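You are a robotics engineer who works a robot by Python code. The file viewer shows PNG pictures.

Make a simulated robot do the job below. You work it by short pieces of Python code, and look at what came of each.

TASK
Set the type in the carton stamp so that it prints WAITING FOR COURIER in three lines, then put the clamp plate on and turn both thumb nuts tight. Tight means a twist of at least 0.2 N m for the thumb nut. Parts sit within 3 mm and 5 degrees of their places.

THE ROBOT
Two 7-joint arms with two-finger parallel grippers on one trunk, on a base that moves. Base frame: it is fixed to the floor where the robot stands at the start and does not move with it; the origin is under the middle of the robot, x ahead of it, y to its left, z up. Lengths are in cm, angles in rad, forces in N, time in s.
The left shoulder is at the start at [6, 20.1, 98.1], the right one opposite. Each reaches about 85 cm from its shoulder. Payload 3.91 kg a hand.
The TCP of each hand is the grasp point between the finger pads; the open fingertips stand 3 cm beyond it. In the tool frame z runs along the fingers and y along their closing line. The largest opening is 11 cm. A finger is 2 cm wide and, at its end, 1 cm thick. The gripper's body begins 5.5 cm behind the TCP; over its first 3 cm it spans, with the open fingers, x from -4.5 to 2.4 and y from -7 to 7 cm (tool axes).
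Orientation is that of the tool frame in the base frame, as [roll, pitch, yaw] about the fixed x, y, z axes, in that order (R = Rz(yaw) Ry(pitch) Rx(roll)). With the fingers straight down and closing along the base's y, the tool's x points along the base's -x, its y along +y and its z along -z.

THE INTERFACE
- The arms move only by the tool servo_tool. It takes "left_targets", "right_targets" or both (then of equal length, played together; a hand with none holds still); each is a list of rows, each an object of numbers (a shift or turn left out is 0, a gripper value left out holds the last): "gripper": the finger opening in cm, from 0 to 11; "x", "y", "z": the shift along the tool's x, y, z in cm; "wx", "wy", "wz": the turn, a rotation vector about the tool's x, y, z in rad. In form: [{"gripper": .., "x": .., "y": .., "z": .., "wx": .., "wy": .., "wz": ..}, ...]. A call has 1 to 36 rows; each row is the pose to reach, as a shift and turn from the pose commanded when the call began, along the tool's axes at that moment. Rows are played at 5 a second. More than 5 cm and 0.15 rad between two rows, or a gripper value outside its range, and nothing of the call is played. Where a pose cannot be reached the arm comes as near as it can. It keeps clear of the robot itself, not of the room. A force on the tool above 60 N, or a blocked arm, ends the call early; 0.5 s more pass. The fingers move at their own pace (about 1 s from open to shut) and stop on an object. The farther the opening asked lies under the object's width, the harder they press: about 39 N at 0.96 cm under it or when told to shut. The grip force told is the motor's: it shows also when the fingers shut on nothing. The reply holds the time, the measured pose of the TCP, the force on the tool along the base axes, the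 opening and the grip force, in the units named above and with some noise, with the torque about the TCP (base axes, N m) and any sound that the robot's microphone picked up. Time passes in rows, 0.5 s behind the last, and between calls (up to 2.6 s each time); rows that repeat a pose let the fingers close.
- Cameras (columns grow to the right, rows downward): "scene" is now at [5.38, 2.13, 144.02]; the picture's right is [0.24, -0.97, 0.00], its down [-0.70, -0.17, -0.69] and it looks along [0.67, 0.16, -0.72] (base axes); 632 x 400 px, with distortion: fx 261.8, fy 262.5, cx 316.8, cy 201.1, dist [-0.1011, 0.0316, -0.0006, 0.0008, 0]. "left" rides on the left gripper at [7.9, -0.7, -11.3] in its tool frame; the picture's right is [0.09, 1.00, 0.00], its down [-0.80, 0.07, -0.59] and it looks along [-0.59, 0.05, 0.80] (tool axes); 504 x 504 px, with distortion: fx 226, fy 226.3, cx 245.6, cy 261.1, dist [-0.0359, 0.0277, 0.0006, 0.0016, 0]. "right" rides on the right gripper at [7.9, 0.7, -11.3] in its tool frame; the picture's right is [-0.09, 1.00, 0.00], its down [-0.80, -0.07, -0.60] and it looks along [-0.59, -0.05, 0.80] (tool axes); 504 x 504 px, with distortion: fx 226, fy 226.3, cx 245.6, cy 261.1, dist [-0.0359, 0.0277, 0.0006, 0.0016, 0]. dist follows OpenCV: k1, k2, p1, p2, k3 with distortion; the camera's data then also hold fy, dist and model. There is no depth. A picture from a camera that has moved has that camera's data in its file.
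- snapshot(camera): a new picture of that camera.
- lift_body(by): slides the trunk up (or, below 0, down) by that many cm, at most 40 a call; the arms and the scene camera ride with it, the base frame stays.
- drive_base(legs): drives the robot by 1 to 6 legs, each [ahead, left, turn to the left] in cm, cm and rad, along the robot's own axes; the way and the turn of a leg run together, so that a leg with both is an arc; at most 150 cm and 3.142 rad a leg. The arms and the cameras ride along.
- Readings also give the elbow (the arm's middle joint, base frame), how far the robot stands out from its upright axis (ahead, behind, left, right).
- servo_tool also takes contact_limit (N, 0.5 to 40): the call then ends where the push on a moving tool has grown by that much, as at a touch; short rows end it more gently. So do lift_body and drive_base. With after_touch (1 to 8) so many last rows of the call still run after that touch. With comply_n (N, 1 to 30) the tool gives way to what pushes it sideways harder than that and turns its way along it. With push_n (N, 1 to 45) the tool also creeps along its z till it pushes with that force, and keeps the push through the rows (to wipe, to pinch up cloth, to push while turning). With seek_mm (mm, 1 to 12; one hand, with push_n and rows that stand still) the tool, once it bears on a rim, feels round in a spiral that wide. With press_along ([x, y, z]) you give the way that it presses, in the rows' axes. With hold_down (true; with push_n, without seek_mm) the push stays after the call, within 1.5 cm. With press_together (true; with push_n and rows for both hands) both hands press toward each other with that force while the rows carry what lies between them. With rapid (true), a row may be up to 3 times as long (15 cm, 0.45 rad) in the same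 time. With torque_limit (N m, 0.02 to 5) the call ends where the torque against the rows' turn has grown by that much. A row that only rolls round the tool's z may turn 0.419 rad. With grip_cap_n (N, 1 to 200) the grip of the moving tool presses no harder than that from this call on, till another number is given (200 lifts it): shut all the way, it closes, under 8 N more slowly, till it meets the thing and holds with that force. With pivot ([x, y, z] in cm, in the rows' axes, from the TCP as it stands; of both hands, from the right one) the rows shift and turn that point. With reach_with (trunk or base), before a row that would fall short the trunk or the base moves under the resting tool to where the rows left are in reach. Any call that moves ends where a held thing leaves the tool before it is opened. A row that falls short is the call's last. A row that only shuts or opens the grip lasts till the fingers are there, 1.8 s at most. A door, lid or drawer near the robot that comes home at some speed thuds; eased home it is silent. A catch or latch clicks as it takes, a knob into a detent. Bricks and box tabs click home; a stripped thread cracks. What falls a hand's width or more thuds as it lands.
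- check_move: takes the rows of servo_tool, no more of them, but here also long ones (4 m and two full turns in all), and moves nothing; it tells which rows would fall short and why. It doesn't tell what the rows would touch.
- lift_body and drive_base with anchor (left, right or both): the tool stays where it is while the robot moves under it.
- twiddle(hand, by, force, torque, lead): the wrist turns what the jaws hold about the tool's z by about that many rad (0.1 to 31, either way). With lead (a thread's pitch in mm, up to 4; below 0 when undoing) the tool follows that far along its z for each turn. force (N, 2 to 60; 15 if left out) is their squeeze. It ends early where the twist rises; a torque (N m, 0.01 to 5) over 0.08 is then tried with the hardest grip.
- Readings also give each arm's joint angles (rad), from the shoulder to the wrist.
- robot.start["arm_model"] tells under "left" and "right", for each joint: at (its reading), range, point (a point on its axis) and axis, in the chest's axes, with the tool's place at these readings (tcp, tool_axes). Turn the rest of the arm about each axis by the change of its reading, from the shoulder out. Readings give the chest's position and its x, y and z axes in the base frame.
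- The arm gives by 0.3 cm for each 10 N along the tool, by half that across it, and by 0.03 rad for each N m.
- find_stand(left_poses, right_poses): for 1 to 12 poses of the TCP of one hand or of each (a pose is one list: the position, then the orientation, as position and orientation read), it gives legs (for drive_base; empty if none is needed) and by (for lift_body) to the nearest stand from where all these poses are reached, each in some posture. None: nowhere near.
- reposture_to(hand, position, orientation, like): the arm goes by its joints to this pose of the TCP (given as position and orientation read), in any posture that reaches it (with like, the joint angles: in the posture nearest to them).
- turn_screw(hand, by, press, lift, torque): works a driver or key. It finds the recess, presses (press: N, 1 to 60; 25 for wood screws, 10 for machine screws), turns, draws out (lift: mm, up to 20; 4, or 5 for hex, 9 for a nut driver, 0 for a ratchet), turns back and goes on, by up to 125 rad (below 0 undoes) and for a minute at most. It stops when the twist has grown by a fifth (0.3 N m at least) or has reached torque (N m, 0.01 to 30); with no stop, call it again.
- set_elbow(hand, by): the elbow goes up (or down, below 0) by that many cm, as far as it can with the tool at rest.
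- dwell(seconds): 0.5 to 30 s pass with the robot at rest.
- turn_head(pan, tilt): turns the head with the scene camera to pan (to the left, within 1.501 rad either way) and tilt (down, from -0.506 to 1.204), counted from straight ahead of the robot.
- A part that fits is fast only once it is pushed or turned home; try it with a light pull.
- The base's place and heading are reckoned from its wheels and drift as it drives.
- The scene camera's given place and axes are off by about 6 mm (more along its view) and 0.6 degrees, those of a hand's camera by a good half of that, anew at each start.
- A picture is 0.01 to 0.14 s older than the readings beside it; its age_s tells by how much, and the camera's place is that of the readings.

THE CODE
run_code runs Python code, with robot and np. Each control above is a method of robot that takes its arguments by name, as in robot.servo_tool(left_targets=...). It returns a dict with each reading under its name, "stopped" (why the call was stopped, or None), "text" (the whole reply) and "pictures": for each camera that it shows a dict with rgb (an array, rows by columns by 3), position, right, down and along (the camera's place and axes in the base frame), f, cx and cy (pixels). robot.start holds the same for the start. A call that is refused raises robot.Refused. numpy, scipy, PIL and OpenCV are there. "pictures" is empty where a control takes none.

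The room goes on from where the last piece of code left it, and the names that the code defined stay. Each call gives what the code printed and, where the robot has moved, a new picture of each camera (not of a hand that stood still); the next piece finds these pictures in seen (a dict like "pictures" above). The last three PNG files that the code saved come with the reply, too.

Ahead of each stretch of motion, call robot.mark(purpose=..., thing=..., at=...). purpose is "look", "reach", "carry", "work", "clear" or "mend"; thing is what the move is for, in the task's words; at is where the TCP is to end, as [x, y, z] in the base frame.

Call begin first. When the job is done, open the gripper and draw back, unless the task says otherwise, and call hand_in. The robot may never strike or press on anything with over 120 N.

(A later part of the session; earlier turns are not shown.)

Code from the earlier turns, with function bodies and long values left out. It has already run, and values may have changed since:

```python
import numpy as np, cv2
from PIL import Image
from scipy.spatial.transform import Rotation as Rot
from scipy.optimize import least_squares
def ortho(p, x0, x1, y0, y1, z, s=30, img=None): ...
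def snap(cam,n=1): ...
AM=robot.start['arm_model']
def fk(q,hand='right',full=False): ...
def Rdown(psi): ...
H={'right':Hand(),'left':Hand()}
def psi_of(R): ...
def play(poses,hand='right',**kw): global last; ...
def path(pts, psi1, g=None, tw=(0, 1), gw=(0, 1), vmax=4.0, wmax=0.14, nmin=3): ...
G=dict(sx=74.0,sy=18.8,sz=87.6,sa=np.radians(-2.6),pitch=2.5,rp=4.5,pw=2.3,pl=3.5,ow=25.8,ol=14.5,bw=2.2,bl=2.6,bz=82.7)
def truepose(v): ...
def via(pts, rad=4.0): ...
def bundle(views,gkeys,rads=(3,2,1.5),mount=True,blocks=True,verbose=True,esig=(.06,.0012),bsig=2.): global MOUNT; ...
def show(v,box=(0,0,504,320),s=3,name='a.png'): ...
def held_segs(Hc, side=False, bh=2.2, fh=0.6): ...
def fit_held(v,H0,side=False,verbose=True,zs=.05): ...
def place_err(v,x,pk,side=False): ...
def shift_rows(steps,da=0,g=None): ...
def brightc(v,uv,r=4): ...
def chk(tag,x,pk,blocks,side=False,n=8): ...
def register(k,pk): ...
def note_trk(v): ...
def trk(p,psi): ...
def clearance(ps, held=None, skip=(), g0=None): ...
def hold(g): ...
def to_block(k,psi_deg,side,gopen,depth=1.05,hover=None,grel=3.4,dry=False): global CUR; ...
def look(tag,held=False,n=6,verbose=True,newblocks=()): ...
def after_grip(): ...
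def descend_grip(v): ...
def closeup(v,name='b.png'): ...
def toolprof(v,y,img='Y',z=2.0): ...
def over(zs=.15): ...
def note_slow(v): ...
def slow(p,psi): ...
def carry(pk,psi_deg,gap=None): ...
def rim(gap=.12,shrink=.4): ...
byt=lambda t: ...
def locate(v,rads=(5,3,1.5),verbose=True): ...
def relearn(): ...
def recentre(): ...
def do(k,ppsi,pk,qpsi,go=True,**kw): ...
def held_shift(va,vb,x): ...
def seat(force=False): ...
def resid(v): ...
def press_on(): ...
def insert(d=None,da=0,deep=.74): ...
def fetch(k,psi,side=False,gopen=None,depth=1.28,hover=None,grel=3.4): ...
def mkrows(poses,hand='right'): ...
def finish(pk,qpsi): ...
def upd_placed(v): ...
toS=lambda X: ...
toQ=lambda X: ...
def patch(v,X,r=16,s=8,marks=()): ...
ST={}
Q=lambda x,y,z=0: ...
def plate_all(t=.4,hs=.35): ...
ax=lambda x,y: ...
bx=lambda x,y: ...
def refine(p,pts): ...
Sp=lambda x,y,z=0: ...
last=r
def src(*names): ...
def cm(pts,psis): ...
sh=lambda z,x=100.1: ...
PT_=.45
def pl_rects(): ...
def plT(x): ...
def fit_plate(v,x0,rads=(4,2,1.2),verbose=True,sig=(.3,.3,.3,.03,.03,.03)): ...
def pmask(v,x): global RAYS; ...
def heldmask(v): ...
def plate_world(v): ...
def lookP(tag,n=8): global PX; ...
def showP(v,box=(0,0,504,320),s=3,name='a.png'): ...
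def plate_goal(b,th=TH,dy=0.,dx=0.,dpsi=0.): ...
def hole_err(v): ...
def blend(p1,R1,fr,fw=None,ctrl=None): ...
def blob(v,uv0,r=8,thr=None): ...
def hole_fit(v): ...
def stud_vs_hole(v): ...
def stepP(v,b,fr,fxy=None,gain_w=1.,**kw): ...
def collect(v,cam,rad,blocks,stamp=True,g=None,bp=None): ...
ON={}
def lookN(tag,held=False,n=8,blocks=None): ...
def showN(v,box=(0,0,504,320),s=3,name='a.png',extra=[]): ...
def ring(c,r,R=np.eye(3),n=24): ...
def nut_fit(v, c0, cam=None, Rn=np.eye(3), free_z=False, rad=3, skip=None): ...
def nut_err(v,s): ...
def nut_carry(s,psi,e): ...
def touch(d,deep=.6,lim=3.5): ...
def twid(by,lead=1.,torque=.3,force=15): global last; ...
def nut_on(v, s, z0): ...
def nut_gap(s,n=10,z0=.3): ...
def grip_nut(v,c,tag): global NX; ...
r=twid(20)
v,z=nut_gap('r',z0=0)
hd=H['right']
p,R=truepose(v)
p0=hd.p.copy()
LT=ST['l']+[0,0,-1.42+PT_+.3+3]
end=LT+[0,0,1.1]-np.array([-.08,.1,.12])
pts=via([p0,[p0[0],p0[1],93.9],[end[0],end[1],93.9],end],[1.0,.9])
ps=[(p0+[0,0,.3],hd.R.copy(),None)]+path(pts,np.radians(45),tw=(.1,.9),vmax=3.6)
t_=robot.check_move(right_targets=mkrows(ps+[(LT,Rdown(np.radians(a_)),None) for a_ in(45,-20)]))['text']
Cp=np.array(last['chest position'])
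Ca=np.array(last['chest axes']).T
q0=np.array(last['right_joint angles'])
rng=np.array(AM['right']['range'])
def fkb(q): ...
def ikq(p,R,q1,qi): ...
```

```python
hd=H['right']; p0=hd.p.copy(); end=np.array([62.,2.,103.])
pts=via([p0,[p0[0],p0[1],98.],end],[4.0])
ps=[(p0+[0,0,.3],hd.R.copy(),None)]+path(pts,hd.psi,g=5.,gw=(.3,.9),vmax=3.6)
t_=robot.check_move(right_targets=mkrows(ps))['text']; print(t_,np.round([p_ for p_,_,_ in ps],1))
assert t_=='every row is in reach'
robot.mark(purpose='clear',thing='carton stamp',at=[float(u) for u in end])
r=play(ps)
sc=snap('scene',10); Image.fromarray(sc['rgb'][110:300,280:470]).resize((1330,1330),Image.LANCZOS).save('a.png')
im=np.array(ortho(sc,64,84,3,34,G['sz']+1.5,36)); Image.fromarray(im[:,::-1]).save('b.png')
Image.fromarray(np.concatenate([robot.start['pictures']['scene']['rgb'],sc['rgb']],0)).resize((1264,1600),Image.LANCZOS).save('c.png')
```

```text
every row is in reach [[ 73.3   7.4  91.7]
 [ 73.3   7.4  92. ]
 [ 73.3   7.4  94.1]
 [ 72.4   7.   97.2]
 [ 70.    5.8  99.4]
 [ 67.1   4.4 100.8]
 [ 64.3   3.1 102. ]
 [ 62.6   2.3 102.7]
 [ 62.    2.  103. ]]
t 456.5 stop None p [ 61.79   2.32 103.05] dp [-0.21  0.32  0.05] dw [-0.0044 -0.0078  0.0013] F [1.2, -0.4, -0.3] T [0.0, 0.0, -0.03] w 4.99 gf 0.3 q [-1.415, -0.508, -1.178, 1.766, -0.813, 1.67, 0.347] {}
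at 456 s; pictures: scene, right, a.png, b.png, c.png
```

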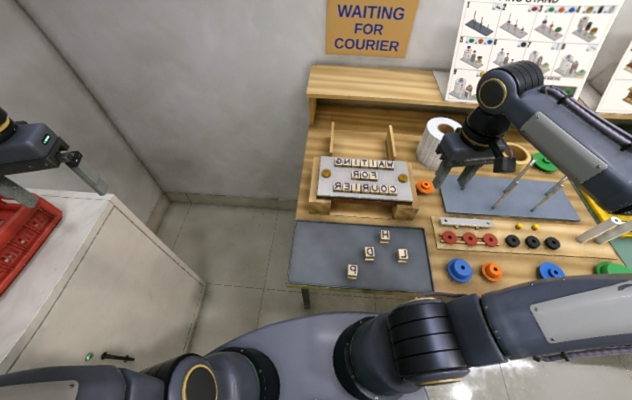

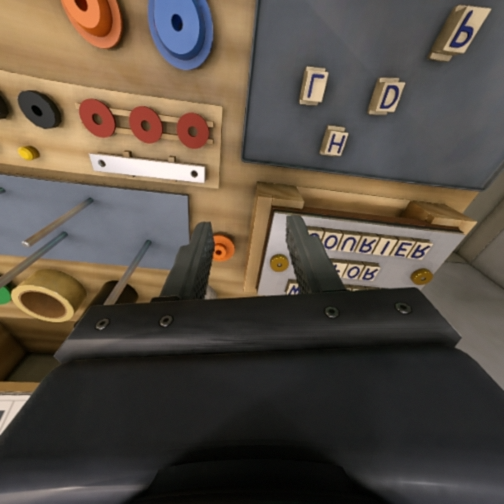

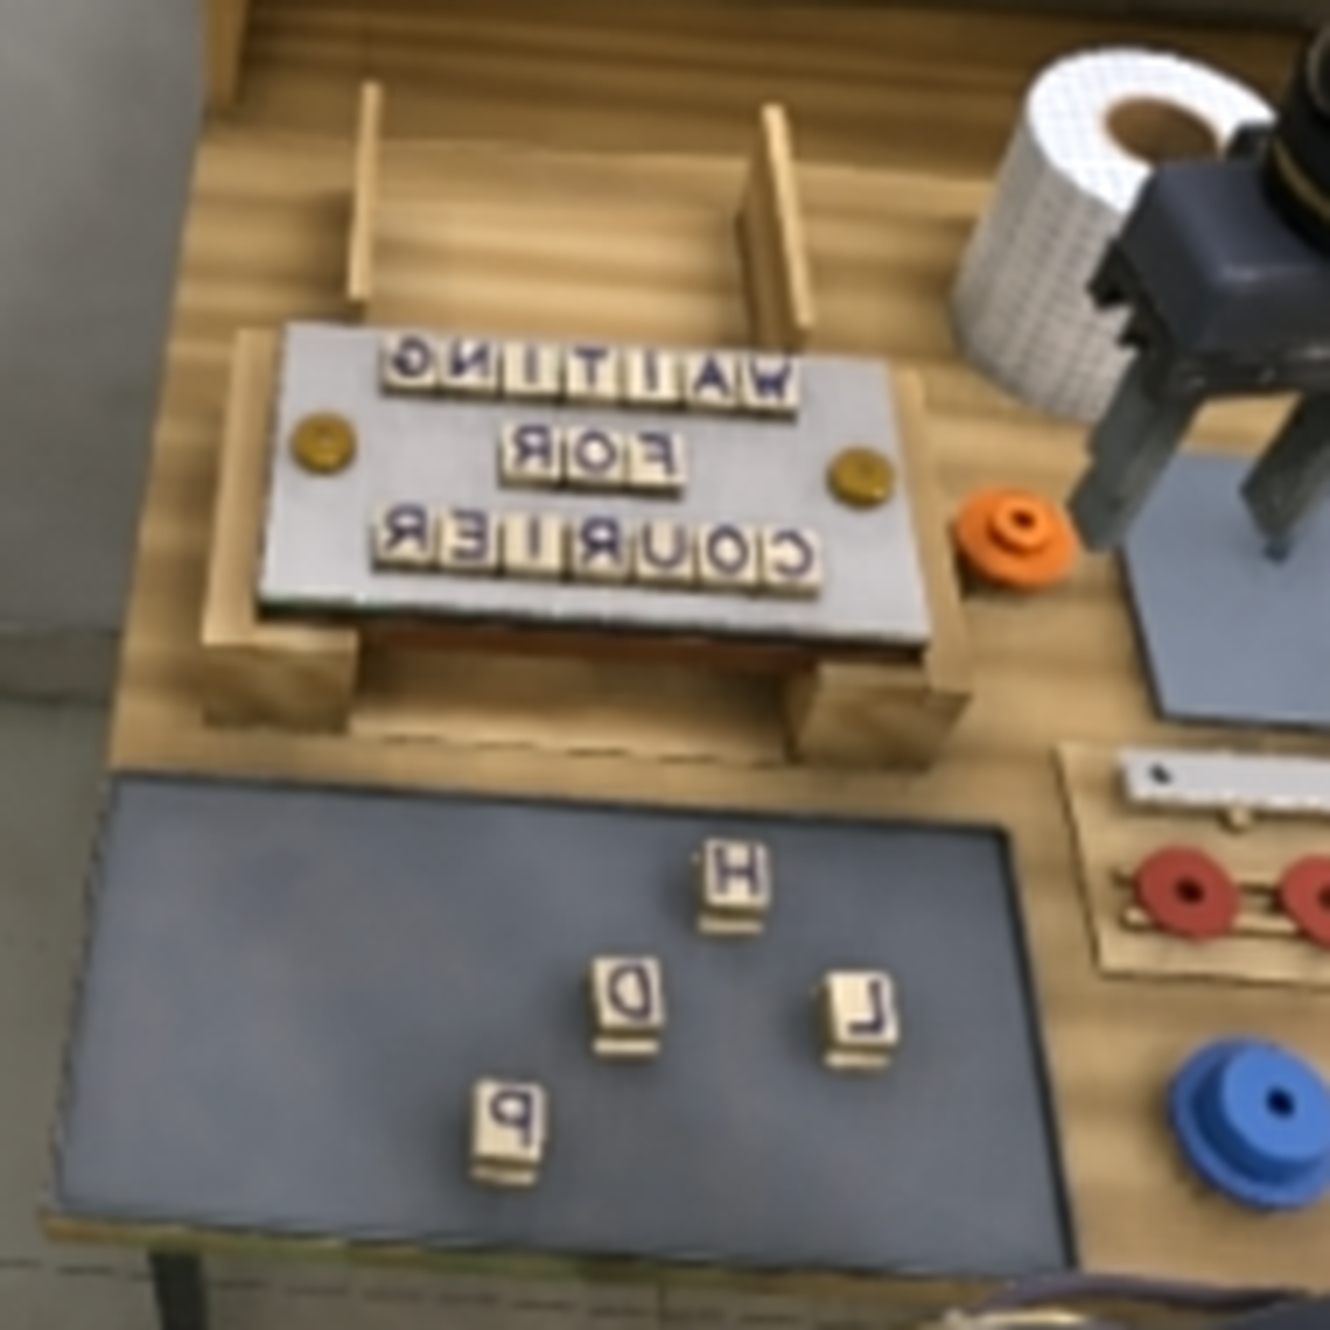

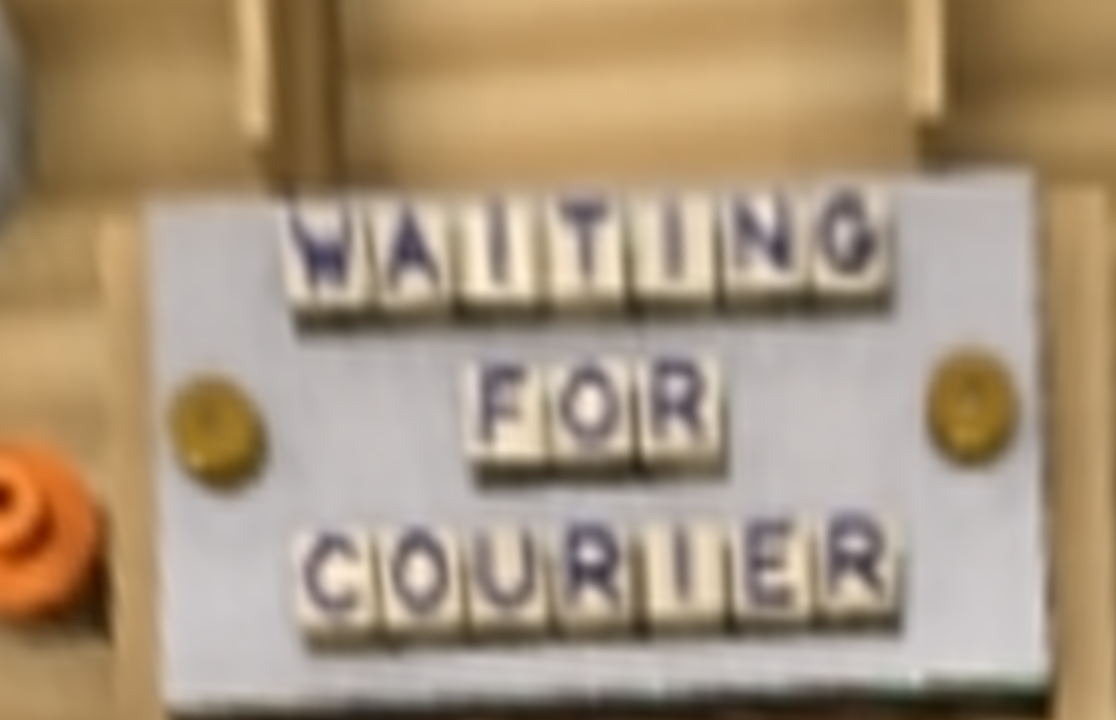

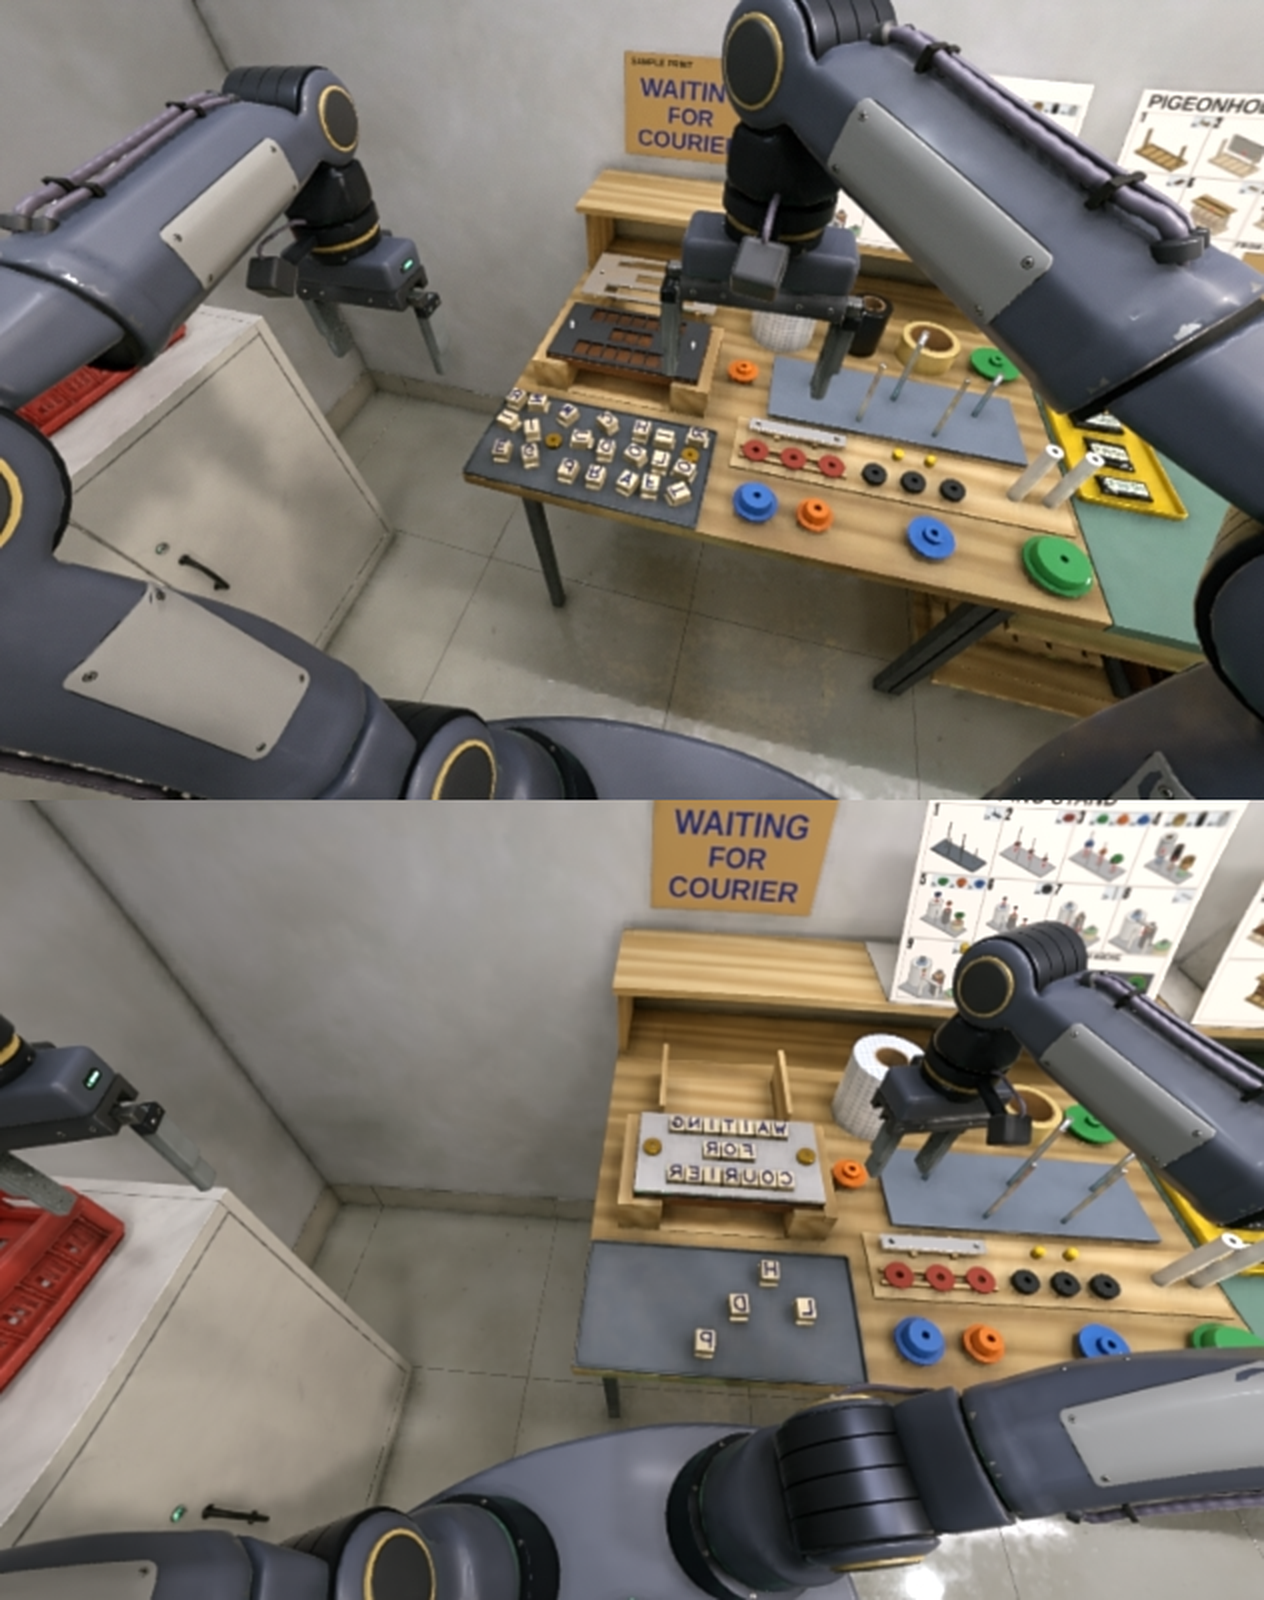

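Request:
hand_in()

```text
Handed in.
```

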